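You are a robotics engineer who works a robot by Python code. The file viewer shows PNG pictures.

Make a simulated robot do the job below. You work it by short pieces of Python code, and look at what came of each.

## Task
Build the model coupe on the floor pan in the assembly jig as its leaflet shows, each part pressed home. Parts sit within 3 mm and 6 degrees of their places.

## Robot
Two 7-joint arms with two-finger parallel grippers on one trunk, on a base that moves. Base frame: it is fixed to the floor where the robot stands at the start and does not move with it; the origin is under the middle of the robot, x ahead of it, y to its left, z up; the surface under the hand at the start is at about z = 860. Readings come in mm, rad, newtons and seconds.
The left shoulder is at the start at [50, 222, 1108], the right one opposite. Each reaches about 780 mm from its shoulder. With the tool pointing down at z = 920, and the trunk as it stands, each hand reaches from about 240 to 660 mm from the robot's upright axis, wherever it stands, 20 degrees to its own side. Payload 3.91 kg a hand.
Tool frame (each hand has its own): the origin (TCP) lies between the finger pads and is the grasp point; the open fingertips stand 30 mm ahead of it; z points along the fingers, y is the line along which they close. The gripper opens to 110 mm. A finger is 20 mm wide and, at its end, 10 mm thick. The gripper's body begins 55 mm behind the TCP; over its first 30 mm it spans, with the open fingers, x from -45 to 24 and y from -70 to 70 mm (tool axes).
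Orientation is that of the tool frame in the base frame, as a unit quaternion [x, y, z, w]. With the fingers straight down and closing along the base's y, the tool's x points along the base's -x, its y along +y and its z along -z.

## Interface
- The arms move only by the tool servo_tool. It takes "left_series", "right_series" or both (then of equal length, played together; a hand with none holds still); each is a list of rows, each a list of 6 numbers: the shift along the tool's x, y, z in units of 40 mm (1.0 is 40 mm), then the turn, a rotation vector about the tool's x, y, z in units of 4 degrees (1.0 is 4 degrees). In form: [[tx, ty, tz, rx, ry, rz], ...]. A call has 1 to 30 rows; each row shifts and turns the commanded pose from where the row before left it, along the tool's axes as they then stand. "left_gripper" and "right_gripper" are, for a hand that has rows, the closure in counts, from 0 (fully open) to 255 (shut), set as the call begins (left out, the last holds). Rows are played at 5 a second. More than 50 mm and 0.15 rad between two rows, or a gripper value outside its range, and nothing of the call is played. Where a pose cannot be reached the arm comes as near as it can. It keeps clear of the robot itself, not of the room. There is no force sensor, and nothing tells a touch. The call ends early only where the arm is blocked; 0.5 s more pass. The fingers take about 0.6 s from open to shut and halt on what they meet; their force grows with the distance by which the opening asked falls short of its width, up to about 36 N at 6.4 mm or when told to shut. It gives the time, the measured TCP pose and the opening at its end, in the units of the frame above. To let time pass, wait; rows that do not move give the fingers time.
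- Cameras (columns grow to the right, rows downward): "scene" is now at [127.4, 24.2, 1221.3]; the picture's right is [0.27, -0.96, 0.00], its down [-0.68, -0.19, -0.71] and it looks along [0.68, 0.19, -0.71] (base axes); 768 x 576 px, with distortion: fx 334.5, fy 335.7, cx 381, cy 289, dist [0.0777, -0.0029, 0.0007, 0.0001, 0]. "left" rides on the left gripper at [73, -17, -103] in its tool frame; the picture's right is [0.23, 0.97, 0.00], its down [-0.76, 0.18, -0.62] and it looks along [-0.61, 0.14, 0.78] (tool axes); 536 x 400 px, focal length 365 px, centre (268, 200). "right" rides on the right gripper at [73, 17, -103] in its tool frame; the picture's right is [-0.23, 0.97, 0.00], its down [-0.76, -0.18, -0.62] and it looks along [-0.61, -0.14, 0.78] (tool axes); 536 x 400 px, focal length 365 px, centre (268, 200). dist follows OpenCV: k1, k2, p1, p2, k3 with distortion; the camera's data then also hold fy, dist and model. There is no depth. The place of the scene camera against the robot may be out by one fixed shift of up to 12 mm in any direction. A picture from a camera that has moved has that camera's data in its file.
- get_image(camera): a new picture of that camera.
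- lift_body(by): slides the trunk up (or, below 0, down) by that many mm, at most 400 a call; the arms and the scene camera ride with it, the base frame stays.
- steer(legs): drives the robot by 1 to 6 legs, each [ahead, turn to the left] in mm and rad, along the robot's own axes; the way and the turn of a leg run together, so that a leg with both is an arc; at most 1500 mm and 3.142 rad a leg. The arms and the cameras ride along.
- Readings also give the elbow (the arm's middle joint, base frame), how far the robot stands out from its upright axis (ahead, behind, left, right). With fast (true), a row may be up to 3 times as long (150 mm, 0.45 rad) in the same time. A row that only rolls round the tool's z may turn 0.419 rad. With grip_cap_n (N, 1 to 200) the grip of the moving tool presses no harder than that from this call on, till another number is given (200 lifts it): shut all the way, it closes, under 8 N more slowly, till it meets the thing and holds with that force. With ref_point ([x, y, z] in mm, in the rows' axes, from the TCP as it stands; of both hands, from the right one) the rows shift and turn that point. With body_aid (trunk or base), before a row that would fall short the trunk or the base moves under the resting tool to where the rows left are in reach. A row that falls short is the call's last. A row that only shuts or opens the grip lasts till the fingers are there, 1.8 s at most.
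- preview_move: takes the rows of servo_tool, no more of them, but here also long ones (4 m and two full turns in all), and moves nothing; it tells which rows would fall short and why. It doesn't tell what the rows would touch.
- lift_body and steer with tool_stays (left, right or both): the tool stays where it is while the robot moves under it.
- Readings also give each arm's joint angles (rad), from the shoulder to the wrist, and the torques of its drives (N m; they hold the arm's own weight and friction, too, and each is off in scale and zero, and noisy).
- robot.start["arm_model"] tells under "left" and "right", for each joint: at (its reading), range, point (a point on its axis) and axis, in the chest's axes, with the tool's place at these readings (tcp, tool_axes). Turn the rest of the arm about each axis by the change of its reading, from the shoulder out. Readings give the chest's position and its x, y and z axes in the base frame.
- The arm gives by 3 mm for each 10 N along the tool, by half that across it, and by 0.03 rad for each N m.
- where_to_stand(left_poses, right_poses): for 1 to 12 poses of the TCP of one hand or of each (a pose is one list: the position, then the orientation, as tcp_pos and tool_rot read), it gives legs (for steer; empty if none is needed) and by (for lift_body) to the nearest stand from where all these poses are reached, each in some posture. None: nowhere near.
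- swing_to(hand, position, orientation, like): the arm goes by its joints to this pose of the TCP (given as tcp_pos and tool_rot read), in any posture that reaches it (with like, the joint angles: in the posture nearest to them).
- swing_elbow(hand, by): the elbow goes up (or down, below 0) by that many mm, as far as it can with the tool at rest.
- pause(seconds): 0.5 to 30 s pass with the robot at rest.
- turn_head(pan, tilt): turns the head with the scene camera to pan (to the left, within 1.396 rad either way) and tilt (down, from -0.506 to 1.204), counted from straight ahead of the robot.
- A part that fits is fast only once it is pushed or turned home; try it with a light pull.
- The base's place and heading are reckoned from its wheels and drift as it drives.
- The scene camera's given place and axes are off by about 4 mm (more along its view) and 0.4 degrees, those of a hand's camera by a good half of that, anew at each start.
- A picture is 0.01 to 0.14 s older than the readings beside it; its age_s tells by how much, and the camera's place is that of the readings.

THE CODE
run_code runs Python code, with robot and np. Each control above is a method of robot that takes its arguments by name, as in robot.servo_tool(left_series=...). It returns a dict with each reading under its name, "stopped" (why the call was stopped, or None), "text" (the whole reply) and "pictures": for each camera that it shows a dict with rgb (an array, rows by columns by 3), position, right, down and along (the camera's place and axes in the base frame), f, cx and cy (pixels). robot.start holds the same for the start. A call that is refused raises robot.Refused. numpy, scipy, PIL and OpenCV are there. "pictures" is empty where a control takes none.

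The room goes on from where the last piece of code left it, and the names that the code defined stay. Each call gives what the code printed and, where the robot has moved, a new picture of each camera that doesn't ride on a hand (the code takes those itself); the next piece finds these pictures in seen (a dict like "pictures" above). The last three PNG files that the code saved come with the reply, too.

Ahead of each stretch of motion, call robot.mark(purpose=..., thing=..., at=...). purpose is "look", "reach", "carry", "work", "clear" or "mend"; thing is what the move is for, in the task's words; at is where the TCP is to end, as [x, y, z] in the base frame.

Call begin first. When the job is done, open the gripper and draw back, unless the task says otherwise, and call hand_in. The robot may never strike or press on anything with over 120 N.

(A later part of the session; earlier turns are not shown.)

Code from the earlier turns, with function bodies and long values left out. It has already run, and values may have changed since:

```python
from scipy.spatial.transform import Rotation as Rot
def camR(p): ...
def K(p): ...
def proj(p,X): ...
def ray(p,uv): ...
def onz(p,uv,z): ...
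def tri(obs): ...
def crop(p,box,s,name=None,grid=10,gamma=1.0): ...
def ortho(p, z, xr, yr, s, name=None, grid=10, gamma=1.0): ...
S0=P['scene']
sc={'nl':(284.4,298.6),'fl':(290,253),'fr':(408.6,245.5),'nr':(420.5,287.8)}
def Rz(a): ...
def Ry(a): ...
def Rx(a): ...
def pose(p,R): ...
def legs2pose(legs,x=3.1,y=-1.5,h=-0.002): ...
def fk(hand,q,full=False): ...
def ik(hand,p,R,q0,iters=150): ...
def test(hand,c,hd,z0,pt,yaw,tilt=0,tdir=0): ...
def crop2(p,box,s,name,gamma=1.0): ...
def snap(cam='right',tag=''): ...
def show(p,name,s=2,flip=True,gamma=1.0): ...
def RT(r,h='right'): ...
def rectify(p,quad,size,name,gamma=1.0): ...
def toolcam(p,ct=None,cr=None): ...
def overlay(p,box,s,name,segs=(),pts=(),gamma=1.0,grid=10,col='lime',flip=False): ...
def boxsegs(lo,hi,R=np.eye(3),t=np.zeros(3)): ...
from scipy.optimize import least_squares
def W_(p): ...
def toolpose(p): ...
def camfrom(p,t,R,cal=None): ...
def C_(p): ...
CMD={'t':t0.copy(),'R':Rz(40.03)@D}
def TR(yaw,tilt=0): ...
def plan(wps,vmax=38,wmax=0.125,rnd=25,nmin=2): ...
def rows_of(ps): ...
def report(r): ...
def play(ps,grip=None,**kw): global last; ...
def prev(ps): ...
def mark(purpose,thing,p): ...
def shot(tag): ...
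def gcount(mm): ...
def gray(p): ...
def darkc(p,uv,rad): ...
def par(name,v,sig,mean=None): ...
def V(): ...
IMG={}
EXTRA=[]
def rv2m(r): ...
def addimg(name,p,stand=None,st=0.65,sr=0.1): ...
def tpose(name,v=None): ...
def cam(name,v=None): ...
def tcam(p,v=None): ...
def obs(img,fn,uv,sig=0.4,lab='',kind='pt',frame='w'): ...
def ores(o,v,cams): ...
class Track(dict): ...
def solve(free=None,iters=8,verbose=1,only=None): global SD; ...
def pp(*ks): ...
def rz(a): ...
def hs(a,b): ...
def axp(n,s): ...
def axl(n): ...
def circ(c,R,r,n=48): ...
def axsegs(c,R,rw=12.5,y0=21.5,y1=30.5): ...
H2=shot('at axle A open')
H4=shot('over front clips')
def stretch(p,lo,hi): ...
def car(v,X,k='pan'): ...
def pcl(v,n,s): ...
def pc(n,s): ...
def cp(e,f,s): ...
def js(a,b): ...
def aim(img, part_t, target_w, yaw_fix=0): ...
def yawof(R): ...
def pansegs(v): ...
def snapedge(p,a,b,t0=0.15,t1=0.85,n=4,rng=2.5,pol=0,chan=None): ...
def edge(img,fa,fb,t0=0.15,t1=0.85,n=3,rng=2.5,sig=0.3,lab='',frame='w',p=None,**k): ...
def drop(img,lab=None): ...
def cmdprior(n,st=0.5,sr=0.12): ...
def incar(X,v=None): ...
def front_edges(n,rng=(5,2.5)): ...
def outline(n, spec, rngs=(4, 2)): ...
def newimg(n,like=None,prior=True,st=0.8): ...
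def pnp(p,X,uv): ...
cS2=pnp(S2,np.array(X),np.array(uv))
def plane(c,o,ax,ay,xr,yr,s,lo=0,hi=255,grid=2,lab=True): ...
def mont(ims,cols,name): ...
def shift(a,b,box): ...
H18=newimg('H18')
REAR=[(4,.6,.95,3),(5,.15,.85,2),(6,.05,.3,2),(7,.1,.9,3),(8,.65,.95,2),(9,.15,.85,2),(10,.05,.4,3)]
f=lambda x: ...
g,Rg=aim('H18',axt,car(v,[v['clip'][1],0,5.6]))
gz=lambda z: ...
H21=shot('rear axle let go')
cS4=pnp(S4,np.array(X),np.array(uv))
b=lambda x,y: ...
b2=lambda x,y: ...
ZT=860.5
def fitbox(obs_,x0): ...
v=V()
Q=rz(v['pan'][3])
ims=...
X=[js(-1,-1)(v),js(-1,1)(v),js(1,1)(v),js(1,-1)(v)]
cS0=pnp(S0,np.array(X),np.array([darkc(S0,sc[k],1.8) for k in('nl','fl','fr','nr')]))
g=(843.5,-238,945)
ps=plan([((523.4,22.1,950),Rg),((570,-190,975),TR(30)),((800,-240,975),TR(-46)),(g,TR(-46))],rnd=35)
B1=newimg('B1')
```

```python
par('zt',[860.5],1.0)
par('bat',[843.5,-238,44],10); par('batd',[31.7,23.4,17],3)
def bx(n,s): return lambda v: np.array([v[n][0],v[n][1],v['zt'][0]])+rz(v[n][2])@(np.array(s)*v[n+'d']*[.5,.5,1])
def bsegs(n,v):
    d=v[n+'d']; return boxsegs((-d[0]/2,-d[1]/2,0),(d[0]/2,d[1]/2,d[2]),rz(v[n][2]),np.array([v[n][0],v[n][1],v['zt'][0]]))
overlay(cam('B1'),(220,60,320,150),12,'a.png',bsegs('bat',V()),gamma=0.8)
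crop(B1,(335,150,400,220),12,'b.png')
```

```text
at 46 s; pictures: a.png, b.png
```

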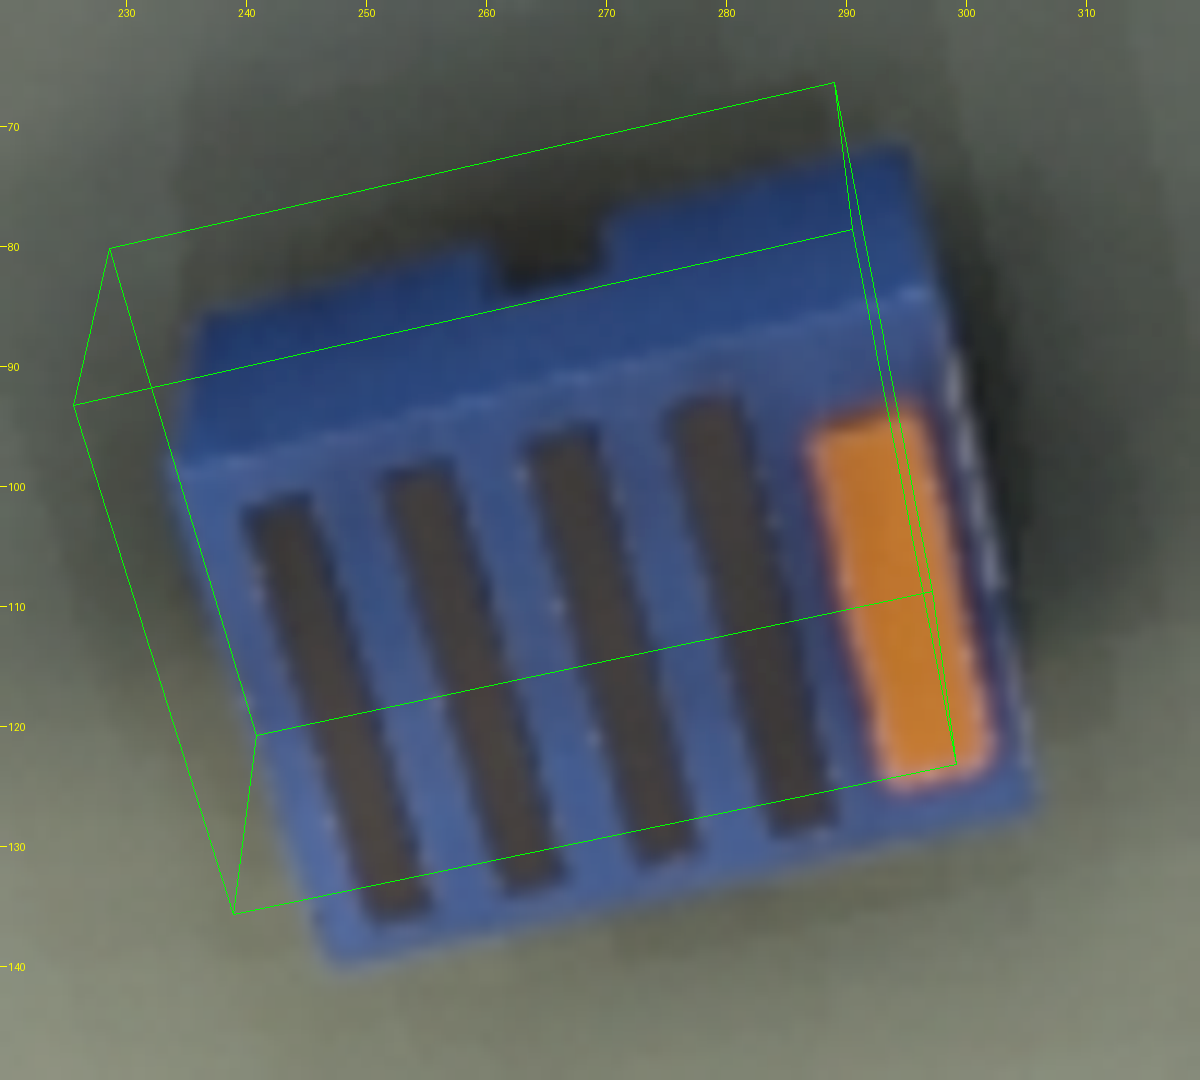

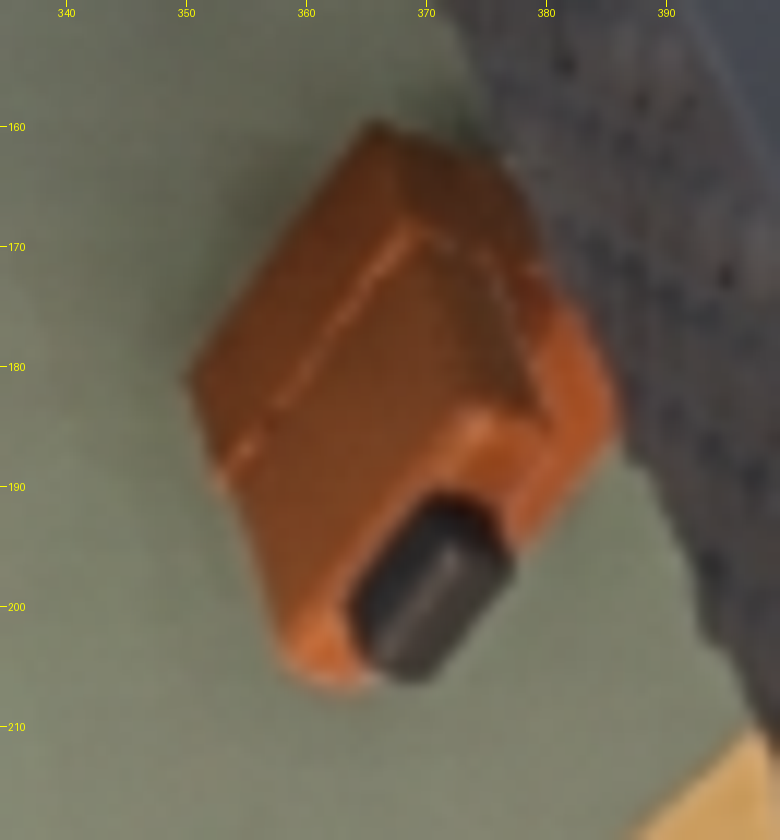

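```python
def cb(box,s): return lambda x,y:(box[0]+x/s-.5,box[1]+y/s-.5)
b=cb((220,60),12)
for s_,xy in [((-1,1,0),(204,313)),((1,1,0),(908,141)),((-1,1,1),(163,472)),((1,1,1),(937,288)),((-1,-1,1),(324,977)),((1,-1,1),(1042,818))]: obs('B1',bx('bat',s_),b(*xy),0.4,'bat')
solve(); pp('bat','batd','zt','i_B1','coff','dt')
v=V(); print(tpose('B1')[0]-B1['cmd'][0],yawof(tpose('B1')[1]))
dy=v['bat'][2]-90-yawof(tpose('B1')[1])
g,Rg=aim('B1',[0,0,34],[v['bat'][0],v['bat'][1],v['zt'][0]],dy); print(g,dy)
mark('reach','battery',g)
play(plan([(g+[0,0,25],Rg),(g,Rg)],vmax=20,rnd=8),grip=gcount(50))
B2=newimg('B2',like='B1')
overlay(cam('B2'),(200,100,345,210),9,'a.png',bsegs('bat',V()),gamma=0.8)
```

```text
rms 0.57 300
  res H18 e10 [-0.3 -0.3  1.2]
bat [ 847.55 -239.98   44.85] +- [0.66 0.83 0.29]
batd [31.58 23.65 17.03] +- [0.33 0.33 0.51]
zt [860.52] +- [1.]
i_B1 [-0.46 -1.66  0.09  0.07 -0.01  0.04] +- [0.47 0.48 0.47 0.08 0.08 0.08]
coff [ 1.22  0.06 -0.27  0.    0.    0.  ] +- [0.27 0.27 0.27 0.   0.   0.  ]
dt [ 1.96 -0.17  2.42] +- [0.39 0.38 1.23]
[ 1.395761    0.8313389  -0.31428899] -45.83895855389675
[ 846.18957544 -240.77538563  894.83216729] 0.6874415637411033
cmd [ 846.19 -240.78  894.83] meas-cmd [2.96 0.27 1.37] rot err deg [ 0.06  0.1  -0.05] gap 49.7 stopped None clock 47.6
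  q [1.468, 1.328, -1.518, 1.107, -1.567, 1.518, -1.871] tau [6.12, 0.56, 7.4, 1.63, -0.14, -0.19, -0.23] elbow [ 584. -355. 1099.] chest z 1110.0
at 48 s; pictures: scene, a.png
```

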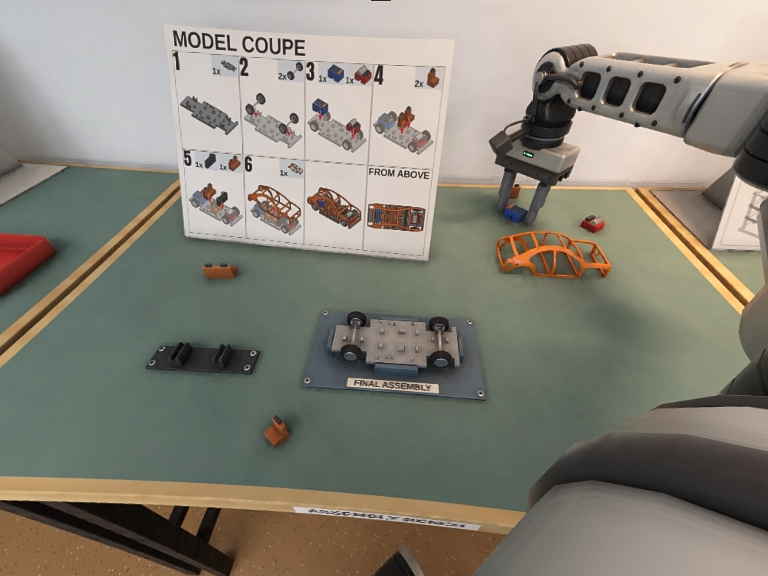

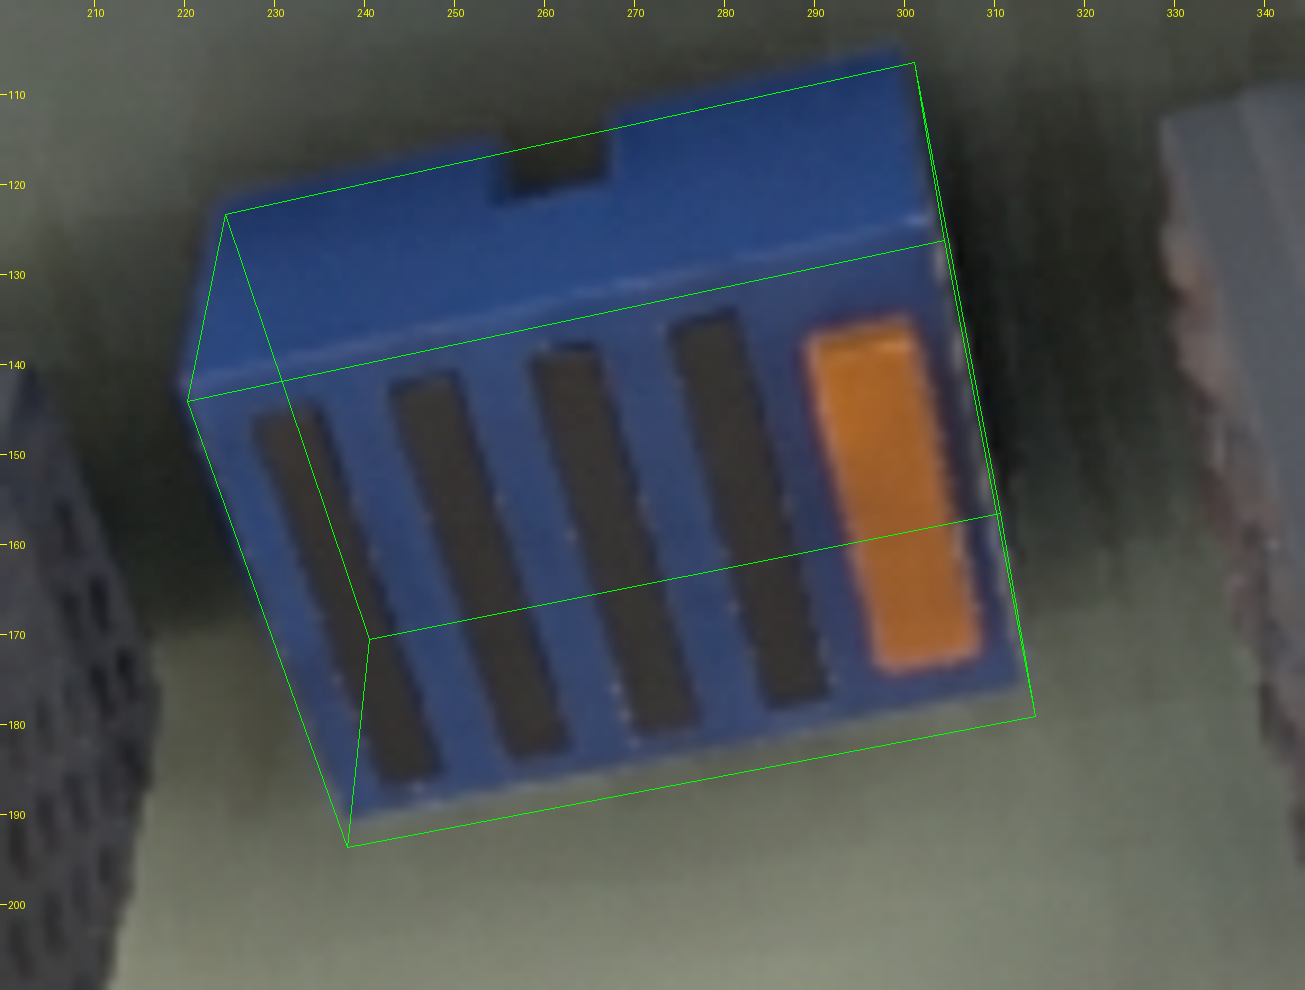

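```python
b=cb((200,100),9)
for s_,xy in [((-1,1,0),(216,200)),((1,1,0),(899,44)),((-1,1,1),(176,384)),((1,1,1),(935,216)),((-1,-1,1),(341,822)),((1,-1,1),(1023,688))]: obs('B2',bx('bat',s_),b(*xy),0.4,'bat')
solve(); pp('bat','batd','zt','pan','hold','jig','coff','dt')
t,R=tpose('B2'); v=V(); print('in tool',R.T@(np.r_[v['bat'][:2],v['zt']]-t),t-B2['cmd'][0])
play([(CMD['t'],CMD['R'])],grip=255)
B3=shot('battery gripped')
crop(B3,(200,95,345,205),9,'a.png',gamma=0.8)
mont([crop(stretch(H2,0,130),(195,20,310,85),10),crop(stretch(H4,0,130),(120,0,235,65),10)],1,'b.png')
```

```text
rms 0.59 318
  res H18 e10 [-0.3 -0.3  1.2]
bat [ 847.38 -240.26   45.11] +- [0.56 0.73 0.21]
batd [31.75 23.63 16.87] +- [0.31 0.27 0.32]
zt [860.05] +- [0.96]
pan [525.09 -27.25 880.24 -90.15] +- [0.33 0.52 1.31 0.12]
hold [ 4.9590e+02  2.0230e+02  8.6558e+02 -1.1000e-01  9.9400e+00  5.5720e+01] +- [0.33 0.56 1.49 0.13 0.07 0.24]
jig [525.33 -27.37 865.21 -90.22] +- [0.54 0.46 1.65 0.14]
coff [ 1.25  0.18 -0.29  0.    0.    0.  ] +- [0.26 0.26 0.26 0.   0.   0.  ]
dt [ 1.99 -0.18  1.71] +- [0.39 0.38 1.15]
in tool [ 0.11913087 -0.49619821 34.70082255] [ 1.70289285  0.63314937 -0.07889876]
cmd [ 846.19 -240.78  894.83] meas-cmd [3.03 0.45 1.47] rot err deg [ 0.16  0.03 -0.05] gap 31.1 stopped None clock 48.6
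  q [1.468, 1.328, -1.518, 1.107, -1.567, 1.517, -1.871] tau [6.05, 0.75, 7.44, 1.12, -0.2, -0.09, -0.21] elbow [ 584. -355. 1099.] chest z 1110.0
at 49 s; pictures: scene, a.png, b.png
```

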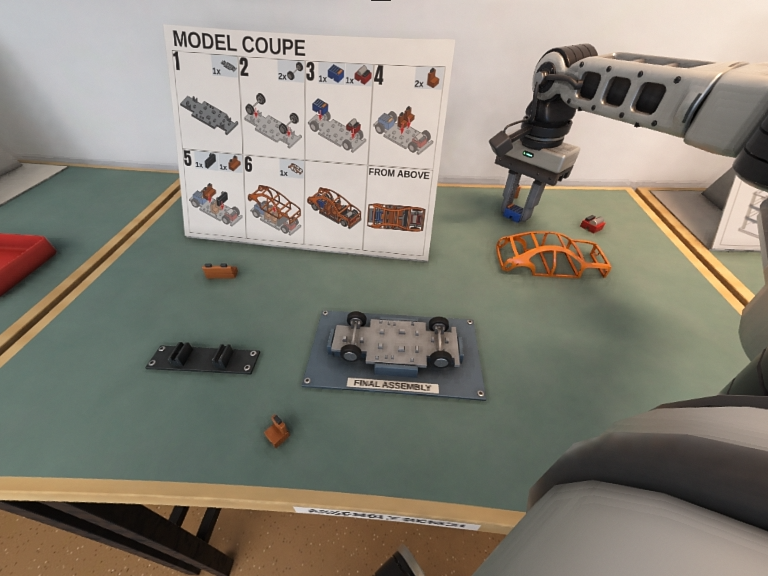

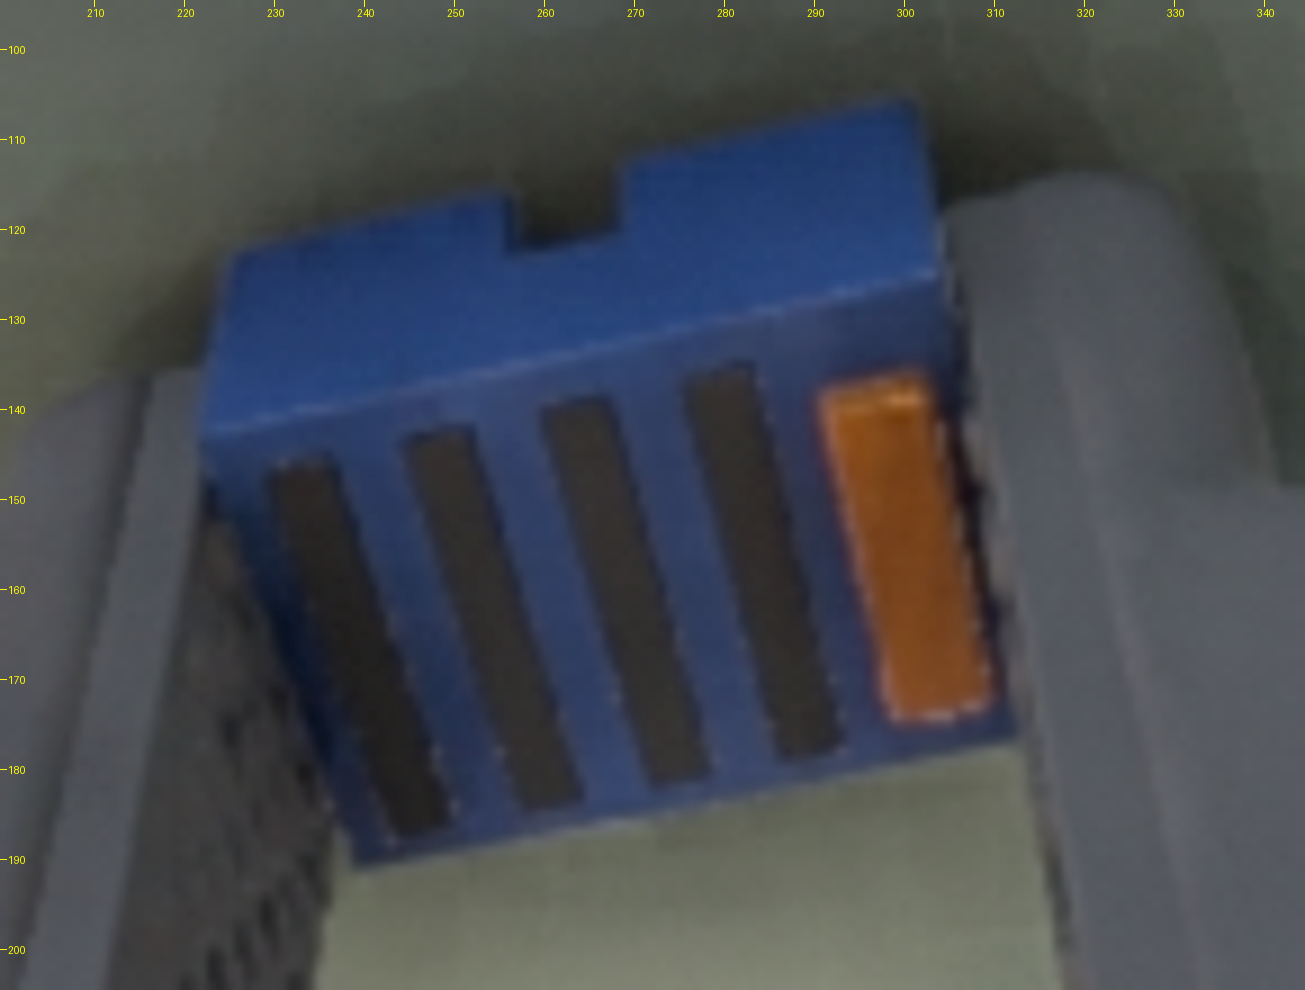

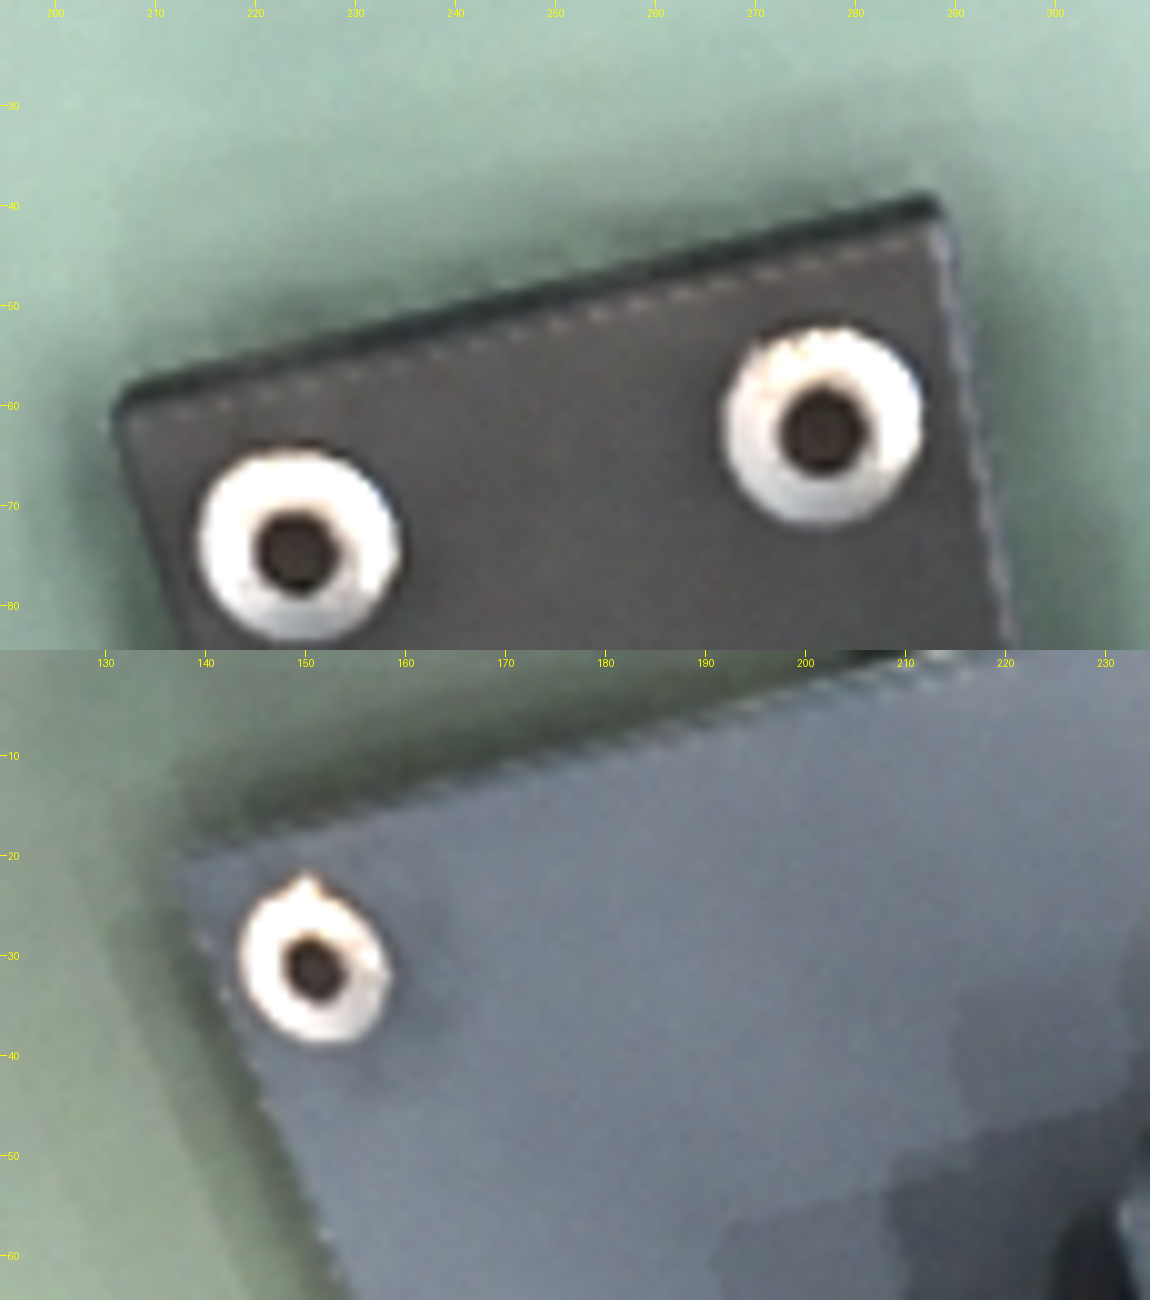

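```python
EXTRA.append(lambda v:(v['batd'][0]-31.95)/0.2)
def Rpart(v,n):  # part axes in the tool frame
    return rv2m(np.radians(v[n+'T'][3:]))@RP[n]
RP={'bat':np.array([[0,1,0],[1,0,0],[0,0,-1.]])}
par('batT',[0,0,34.7,0,0,0],np.array([3,1,3,0.5,0.5,0.5]))
def bt_(n,s): return lambda v: v[n+'T'][:3]+Rpart(v,n)@(np.array(s)*v[n+'d']*[.5,.5,1])
b=cb((200,95),9)
for s_,xy in [((-1,1,0),(229,254)),((1,1,0),(914,94)),((-1,1,1),(195,438)),((1,1,1),(949,269)),((-1,-1,1),(353,872)),((1,-1,1),(1032,736))]: obs('B3',bt_('bat',s_),b(*xy),0.4,'bat',frame='t')
def ez(v):
    t,R=tpose('B2',v); return ((t+R@v['batT'][:3])[2]-v['zt'][0])/0.15
EXTRA.append(ez)
solve(); pp('batT','batd','zt','pan','dt')
v=V(); Rp=Rpart(v,'bat'); o=v['batT'][:3]+Rp@[0,v['batd'][1]/2,0]
mont([plane(tcam(B3),o,Rp[:,0],Rp[:,2],(-20,20),(-4,22),25,0,130,2)],1,'a.png')
```

```text
rms 0.59 332
  res H18 e10 [-0.3 -0.3  1.2]
batT [-0.62 -0.14 35.02  0.43  0.1  -0.34] +- [0.51 0.24 0.85 0.34 0.39 0.25]
batd [31.89 23.66 16.9 ] +- [0.17 0.18 0.25]
zt [859.82] +- [0.82]
pan [525.09 -27.26 880.64 -90.17] +- [0.32 0.52 1.1  0.12]
dt [ 2.02 -0.18  1.3 ] +- [0.39 0.37 0.93]
at 49 s; pictures: a.png
```

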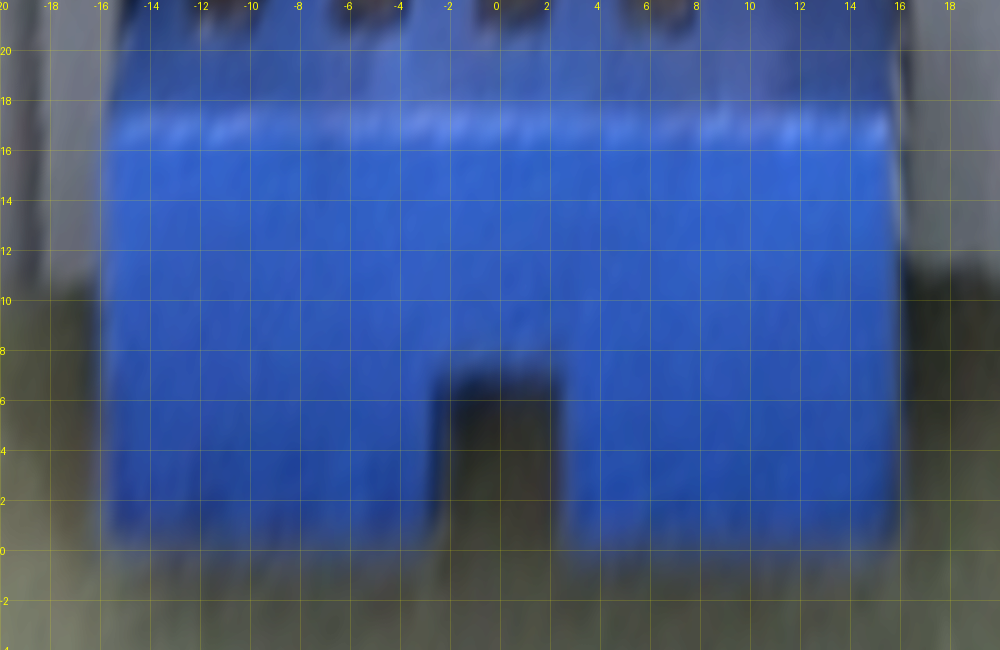

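```python
def place_cmd(n,Xc,coff=None,tilt=0):
    # tool pose that puts part n (pose nT in the tool) at car coordinates Xc, aligned with the car
    v=V(); Rw=rz(v['pan'][3])@Rpart(v,n).T
    t=car(v,Xc)-Rw@v[n+'T'][:3]; o=v['coff']
    return t-(o[:3] if coff is None else coff), rv2m(-o[3:])@Rw
g,Rg=place_cmd('bat',[-51.0,0,20]); print(g,yawof(Rg),np.degrees(Rot.from_matrix(Rg@TR(-180).T).as_rotvec()))
Rg=TR(yawof(Rg))
c0=CMD['t'].copy()
ps=plan([((c0[0],c0[1],965),CMD['R']),((700,-235,970),TR(-85)),((572,-175,968),TR(-125)),((g[0],g[1],962),Rg),(g,Rg)],rnd=25)
prev(ps)
mark('carry','battery',g-[0,0,20])
play(ps)
B4=newimg('B4')
show(B4,'r.png',2.4,gamma=0.8)
overlay(stretch(cam('B4'),10,150),(60,20,480,250),3.5,'a.png',pansegs(V()),[js(a,b_)(V()) for a in(1,-1) for b_ in(1,-1)],grid=20)
```

```text
[524.66833042  23.67222761 935.94308319] 179.29397004586906 [-0.50035689  0.04814637 -0.7062223 ]
24 rows: every row is in reach
cmd [524.67  23.67 935.94] meas-cmd [ 2.36 -1.19  1.76] rot err deg [-0.22  0.04 -0.14] gap 31.1 stopped None clock 53.8
  q [1.607, 0.937, -1.534, 2.224, -1.51, 1.613, 2.004] tau [6.53, 0.25, 7.34, 1.55, -0.29, -0.13, -0.29] elbow [ 626. -248. 1117.] chest z 1108.7
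at 54 s; pictures: scene, r.png, a.png
```

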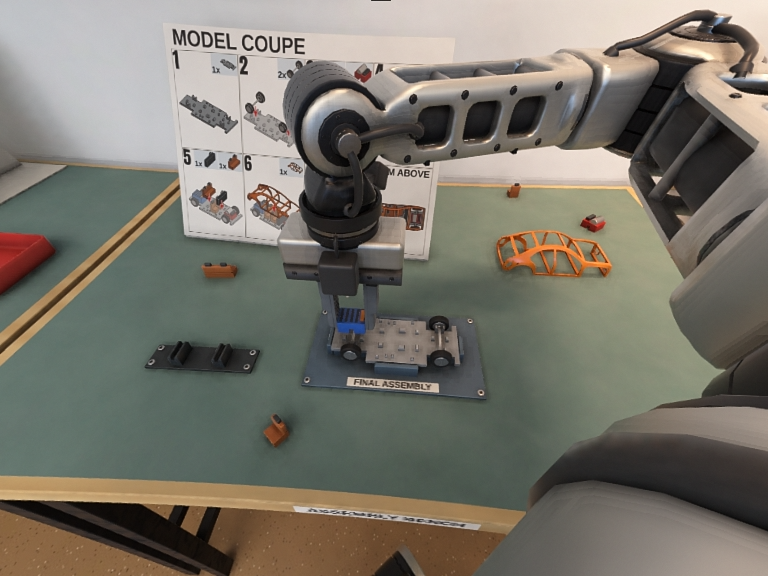

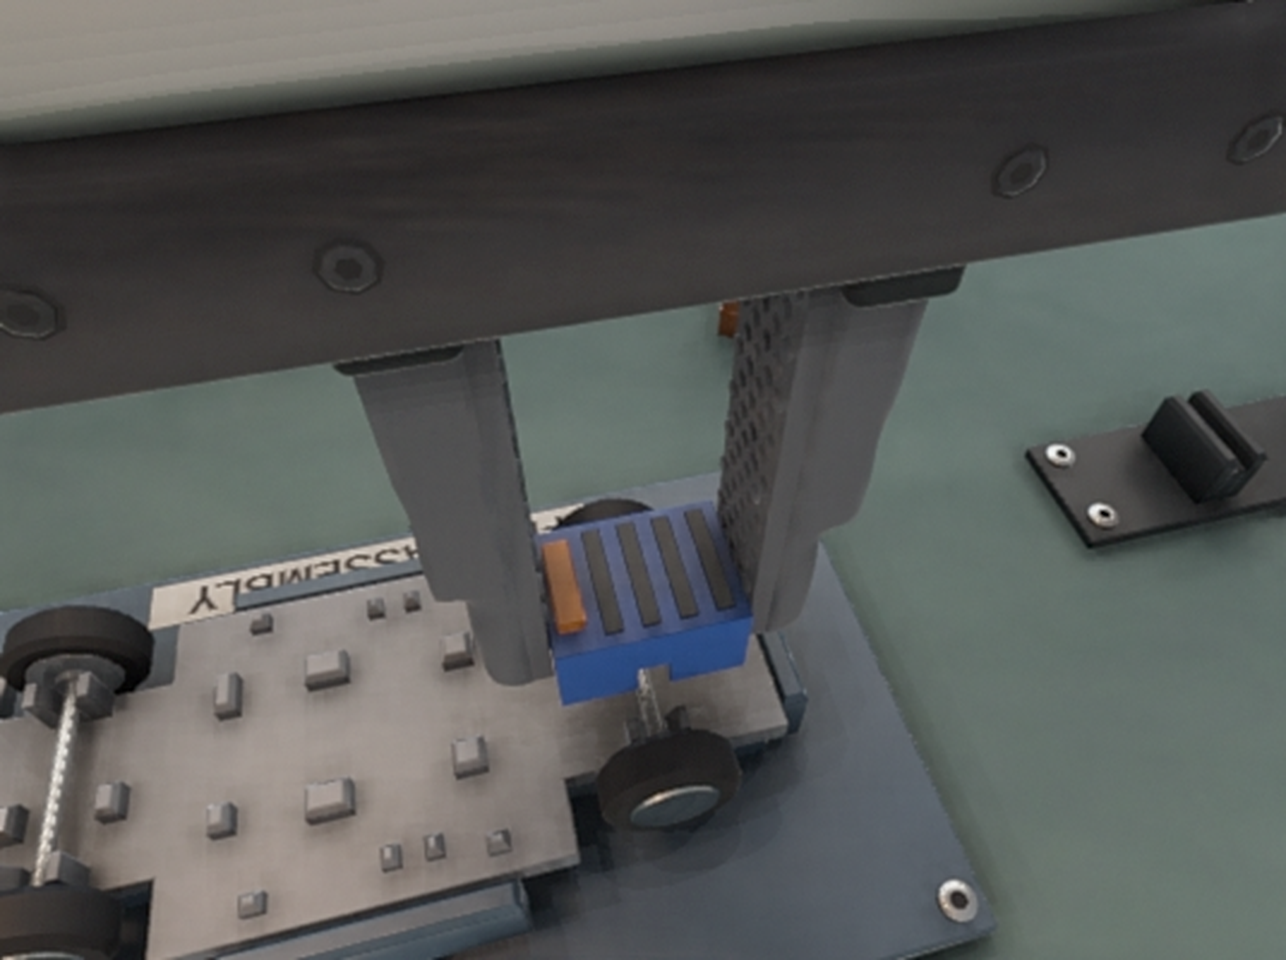

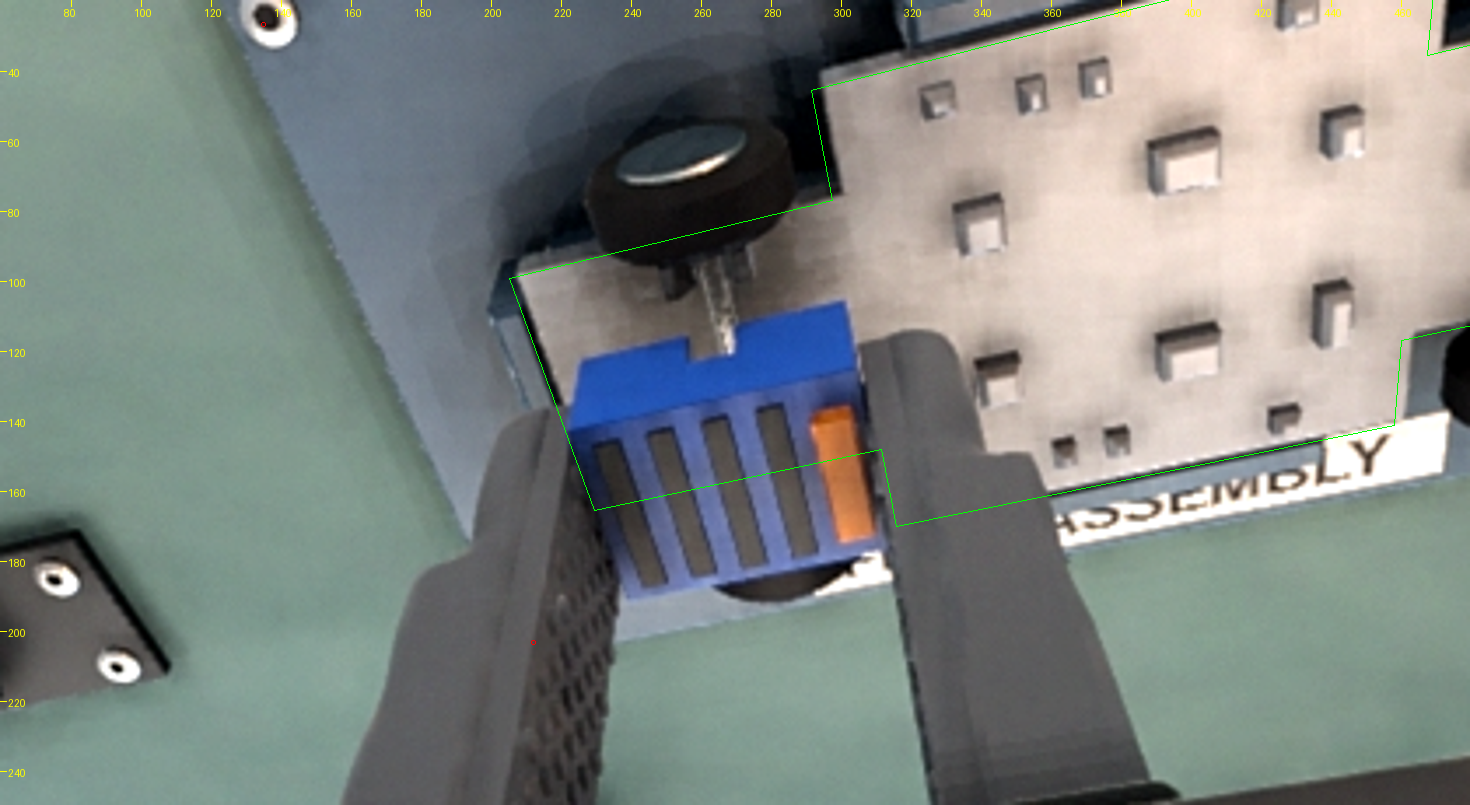

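```python
obs('B4',js(-1,1),darkc(B4,(136,24.5),5),0.25,'js')
obs('B4',hs(1,-1),darkc(B4,(75.5,185),3.2),0.3,'hs'); obs('B4',hs(-1,-1),darkc(B4,(93,210),3.0),0.3,'hs')
solve(free=['i_B4'],only=['B4'],iters=3)
SIDE=[(3,.2,.8,2),(5,.15,.75,2),(7,.1,.45,2),(10,.08,.55,4),(11,.2,.8,2),(4,.6,.8,2)]
outline('B4',SIDE[:-1],(4,2))
solve(); pp('dt','dr','batT','zt','pan','pg','jig','js','hold','coff','i_B4')
v=V(); t,R=tpose('B4'); print('bat in car',incar(t+R@v['batT'][:3]),np.degrees(Rot.from_matrix(rz(v['pan'][3]).T@R@Rpart(v,'bat')).as_rotvec()),t-B4['cmd'][0])
Q=rz(v['pan'][3])
plane(cam('B4'),car(v,[0,0,0]),Q[:,0],Q[:,1],(-30,70),(-36,36),15,30,170,2).save('a.png')
mont([overlay(stretch(cam('B4'),10,150),(190,20,360,200),5,None,pansegs(v)),overlay(stretch(tcam(B4),10,150),(190,20,360,200),5,None,boxsegs(v['batd']*[-.5,-.5,0],v['batd']*[.5,.5,1],Rpart(v,'bat'),v['batT'][:3]))],2,'b.png')
crop(stretch(B4,0,150),(450,0,536,150),8,'c.png')
```

```text
rms 0.93 72
rms 0.92 84
rms 0.63 356
  res H18 e10 [-0.3 -0.3  1.2]
dt [ 2.32 -0.01  1.26] +- [0.33 0.34 0.93]
dr [ 0.04  0.04 -0.1 ] +- [0.09 0.1  0.08]
batT [-0.42 -0.06 35.01  0.42  0.09 -0.29] +- [0.48 0.22 0.85 0.34 0.39 0.25]
zt [859.89] +- [0.82]
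pan [525.13 -27.41 880.6  -90.25] +- [0.28 0.32 0.99 0.1 ]
pg [ 75.98  70.09  28.06  18.64  18.52  38.11 -32.97  32.16] +- [0.15 0.14 0.09 0.1  0.06 0.16 0.09 0.08]
jig [525.05 -27.63 865.93 -90.22] +- [0.36 0.32 1.11 0.11]
js [99.04 51.8 ] +- [0.17 0.22]
hold [ 4.9589e+02  2.0213e+02  8.6573e+02 -2.0000e-01  9.9600e+00  5.5840e+01] +- [0.29 0.41 1.06 0.11 0.05 0.15]
coff [ 1.45  0.1  -0.18  0.    0.    0.  ] +- [0.25 0.25 0.25 0.   0.   0.  ]
i_B4 [-1.24  1.01 -0.56  0.11  0.01  0.07] +- [0.37 0.35 0.33 0.08 0.08 0.07]
bat in car [-50.8686718    1.9816813   20.98497966] [ 0.05325234  0.27940708 -0.16580011] [ 3.10591371 -0.20334473  0.64806242]
at 54 s; pictures: a.png, b.png, c.png
```

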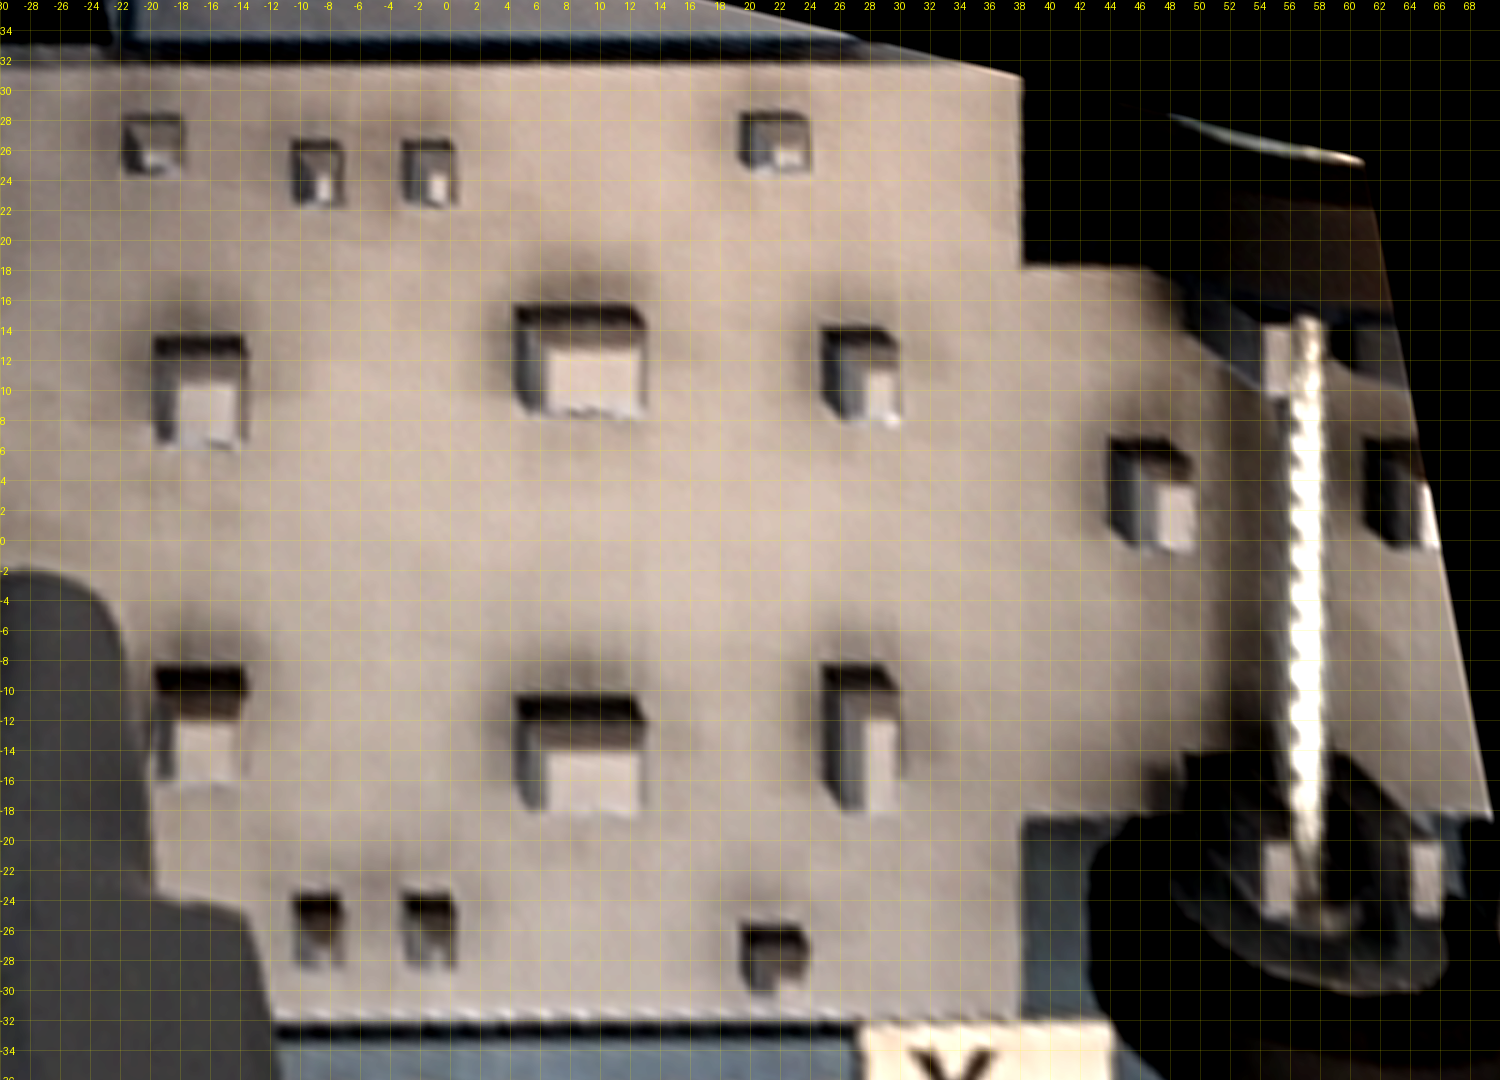

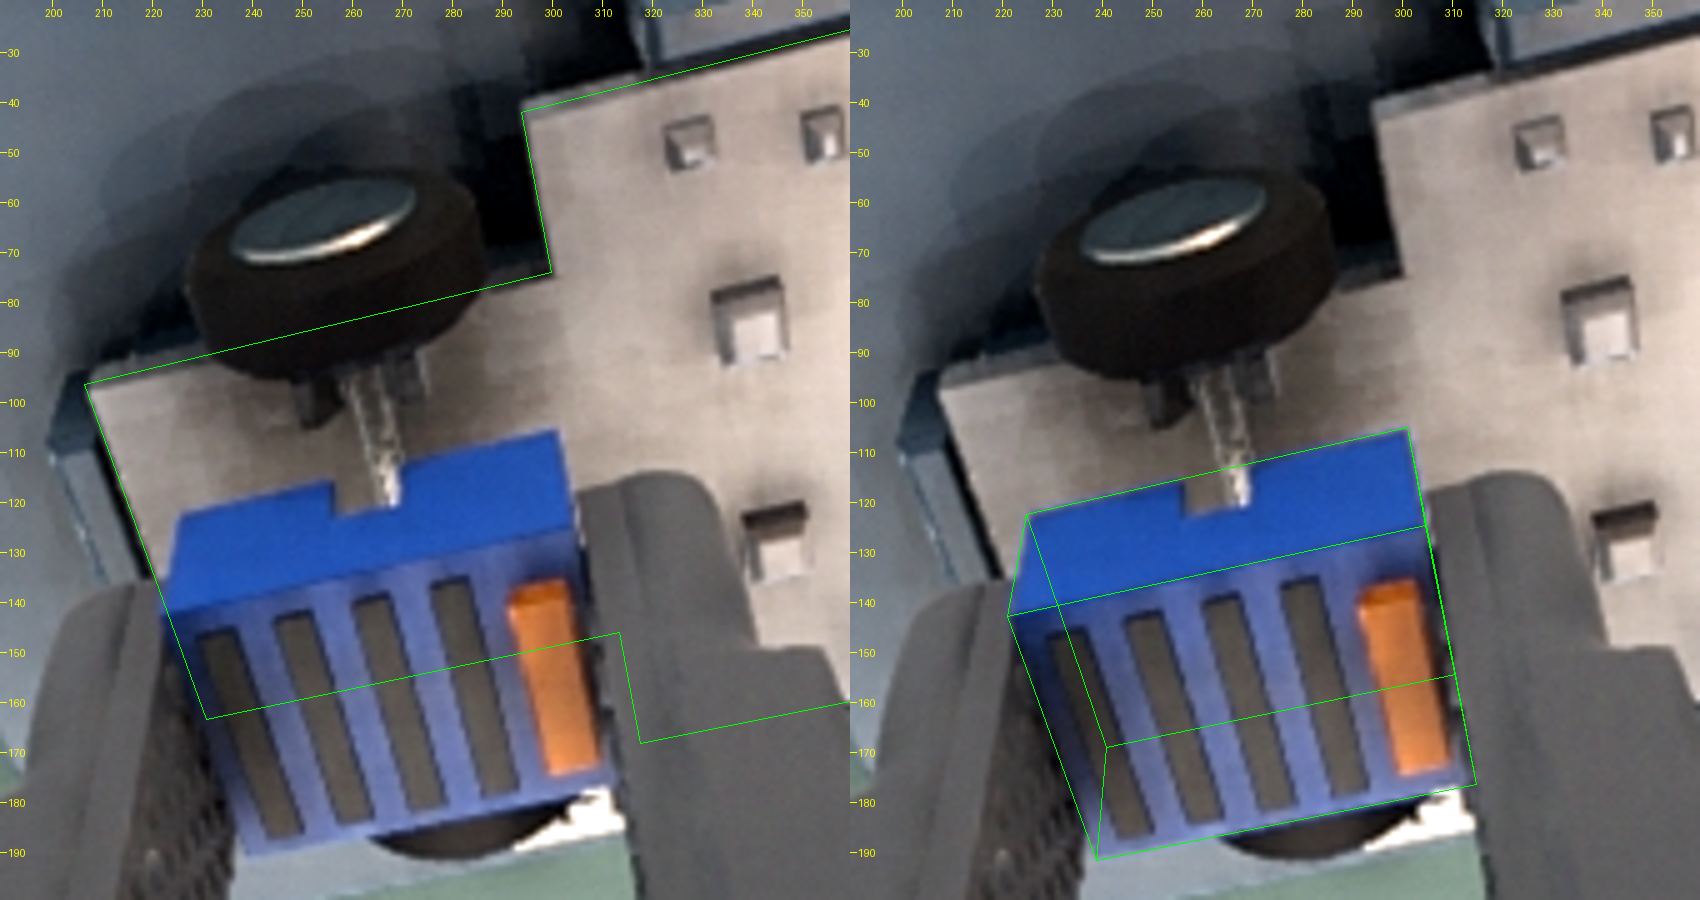

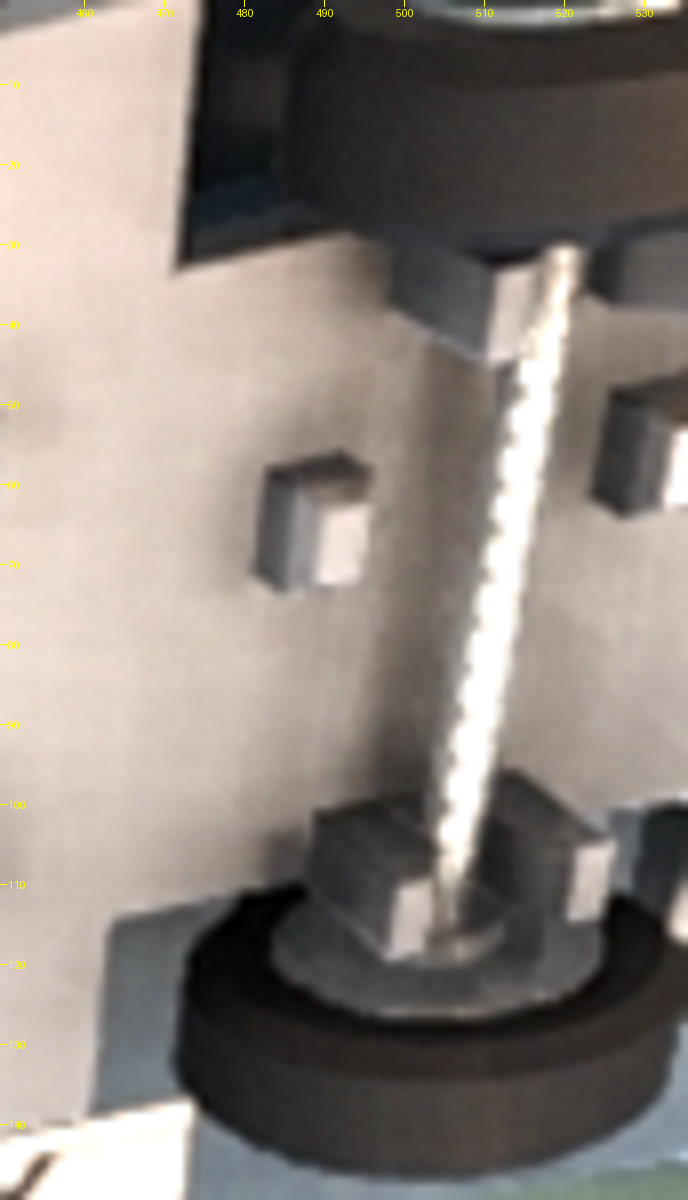

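```python
SIDE=[(3,.2,.8,2),(5,.15,.75,2),(7,.1,.45,2),(10,.08,.55,4),(11,.2,.8,2),(4,.35,.8,4),(2,.8,.97,1)]
outline('B4',SIDE,(2,1.5))
solve(); pp('dt','batT','zt','pan','pg')
def where(n,img):
    v=V(); t,R=tpose(img); X=incar(t+R@v[n+'T'][:3]); a=np.degrees(Rot.from_matrix(rz(v['pan'][3]).T@R@Rpart(v,n)).as_rotvec())
    print(img,n,'in car',X.round(2),'rot',a.round(2),'act-cmd',(t-IMG[img]['p']['cmd'][0]).round(2)); return X,a
X,a=where('bat','B4')
v=V()
g,Rg=aim('B4',v['batT'][:3],car(v,[-51.05,0,5.5]),-a[2]); print(g)
mark('carry','battery',g-[0,0,5.5])
play([(g+[0,0,d],Rg) for d in(11,6,2,0)])
B5=newimg('B5',like='B4')
SIDE5=[(3,.2,.8,2),(5,.15,.6,2),(7,.1,.3,1),(10,.08,.5,4),(11,.2,.8,2),(4,.35,.8,4)]
outline('B5',SIDE5,(4,1.5)); where('bat','B5')
overlay(stretch(cam('B5'),10,150),(190,20,500,220),4.5,'a.png',pansegs(v))
```

```text
rms 0.88 89
rms 0.65 361
  res H18 e10 [-0.2 -0.2  1.2]
dt [ 2.52 -0.1   1.32] +- [0.32 0.34 0.93]
batT [-0.41 -0.04 34.99  0.41  0.08 -0.31] +- [0.48 0.22 0.85 0.34 0.39 0.25]
zt [859.91] +- [0.82]
pan [525.   -27.53 880.85 -90.22] +- [0.28 0.32 0.98 0.1 ]
pg [ 75.99  70.1   28.    18.59  18.49  38.22 -32.98  32.07] +- [0.15 0.14 0.08 0.08 0.06 0.16 0.09 0.07]
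B4 bat in car [-50.88   2.41  21.17] rot [ 0.01  0.26 -0.17] act-cmd [ 3.39 -0.28  1.07]
[522.25816507  23.85290675 920.26932468]
cmd [522.26  23.85 920.27] meas-cmd [ 1.67 -0.77  1.83] rot err deg [-0.32  0.18 -0.19] gap 31.1 stopped None clock 54.9
  q [1.573, 0.932, -1.557, 2.231, -1.555, 1.587, 2.012] tau [6.94, 0.0, 7.27, 2.05, -0.28, -0.1, -0.29] elbow [ 628. -246. 1110.] chest z 1108.7
rms 1.05 87
  res B5 e10 [-1.2 -0.1 -0.1 -0.1]
B5 bat in car [-51.69  -0.44   5.31] rot [-0.08  0.23 -0.06] act-cmd [3.01 0.38 0.88]
at 55 s; pictures: scene, a.png
```

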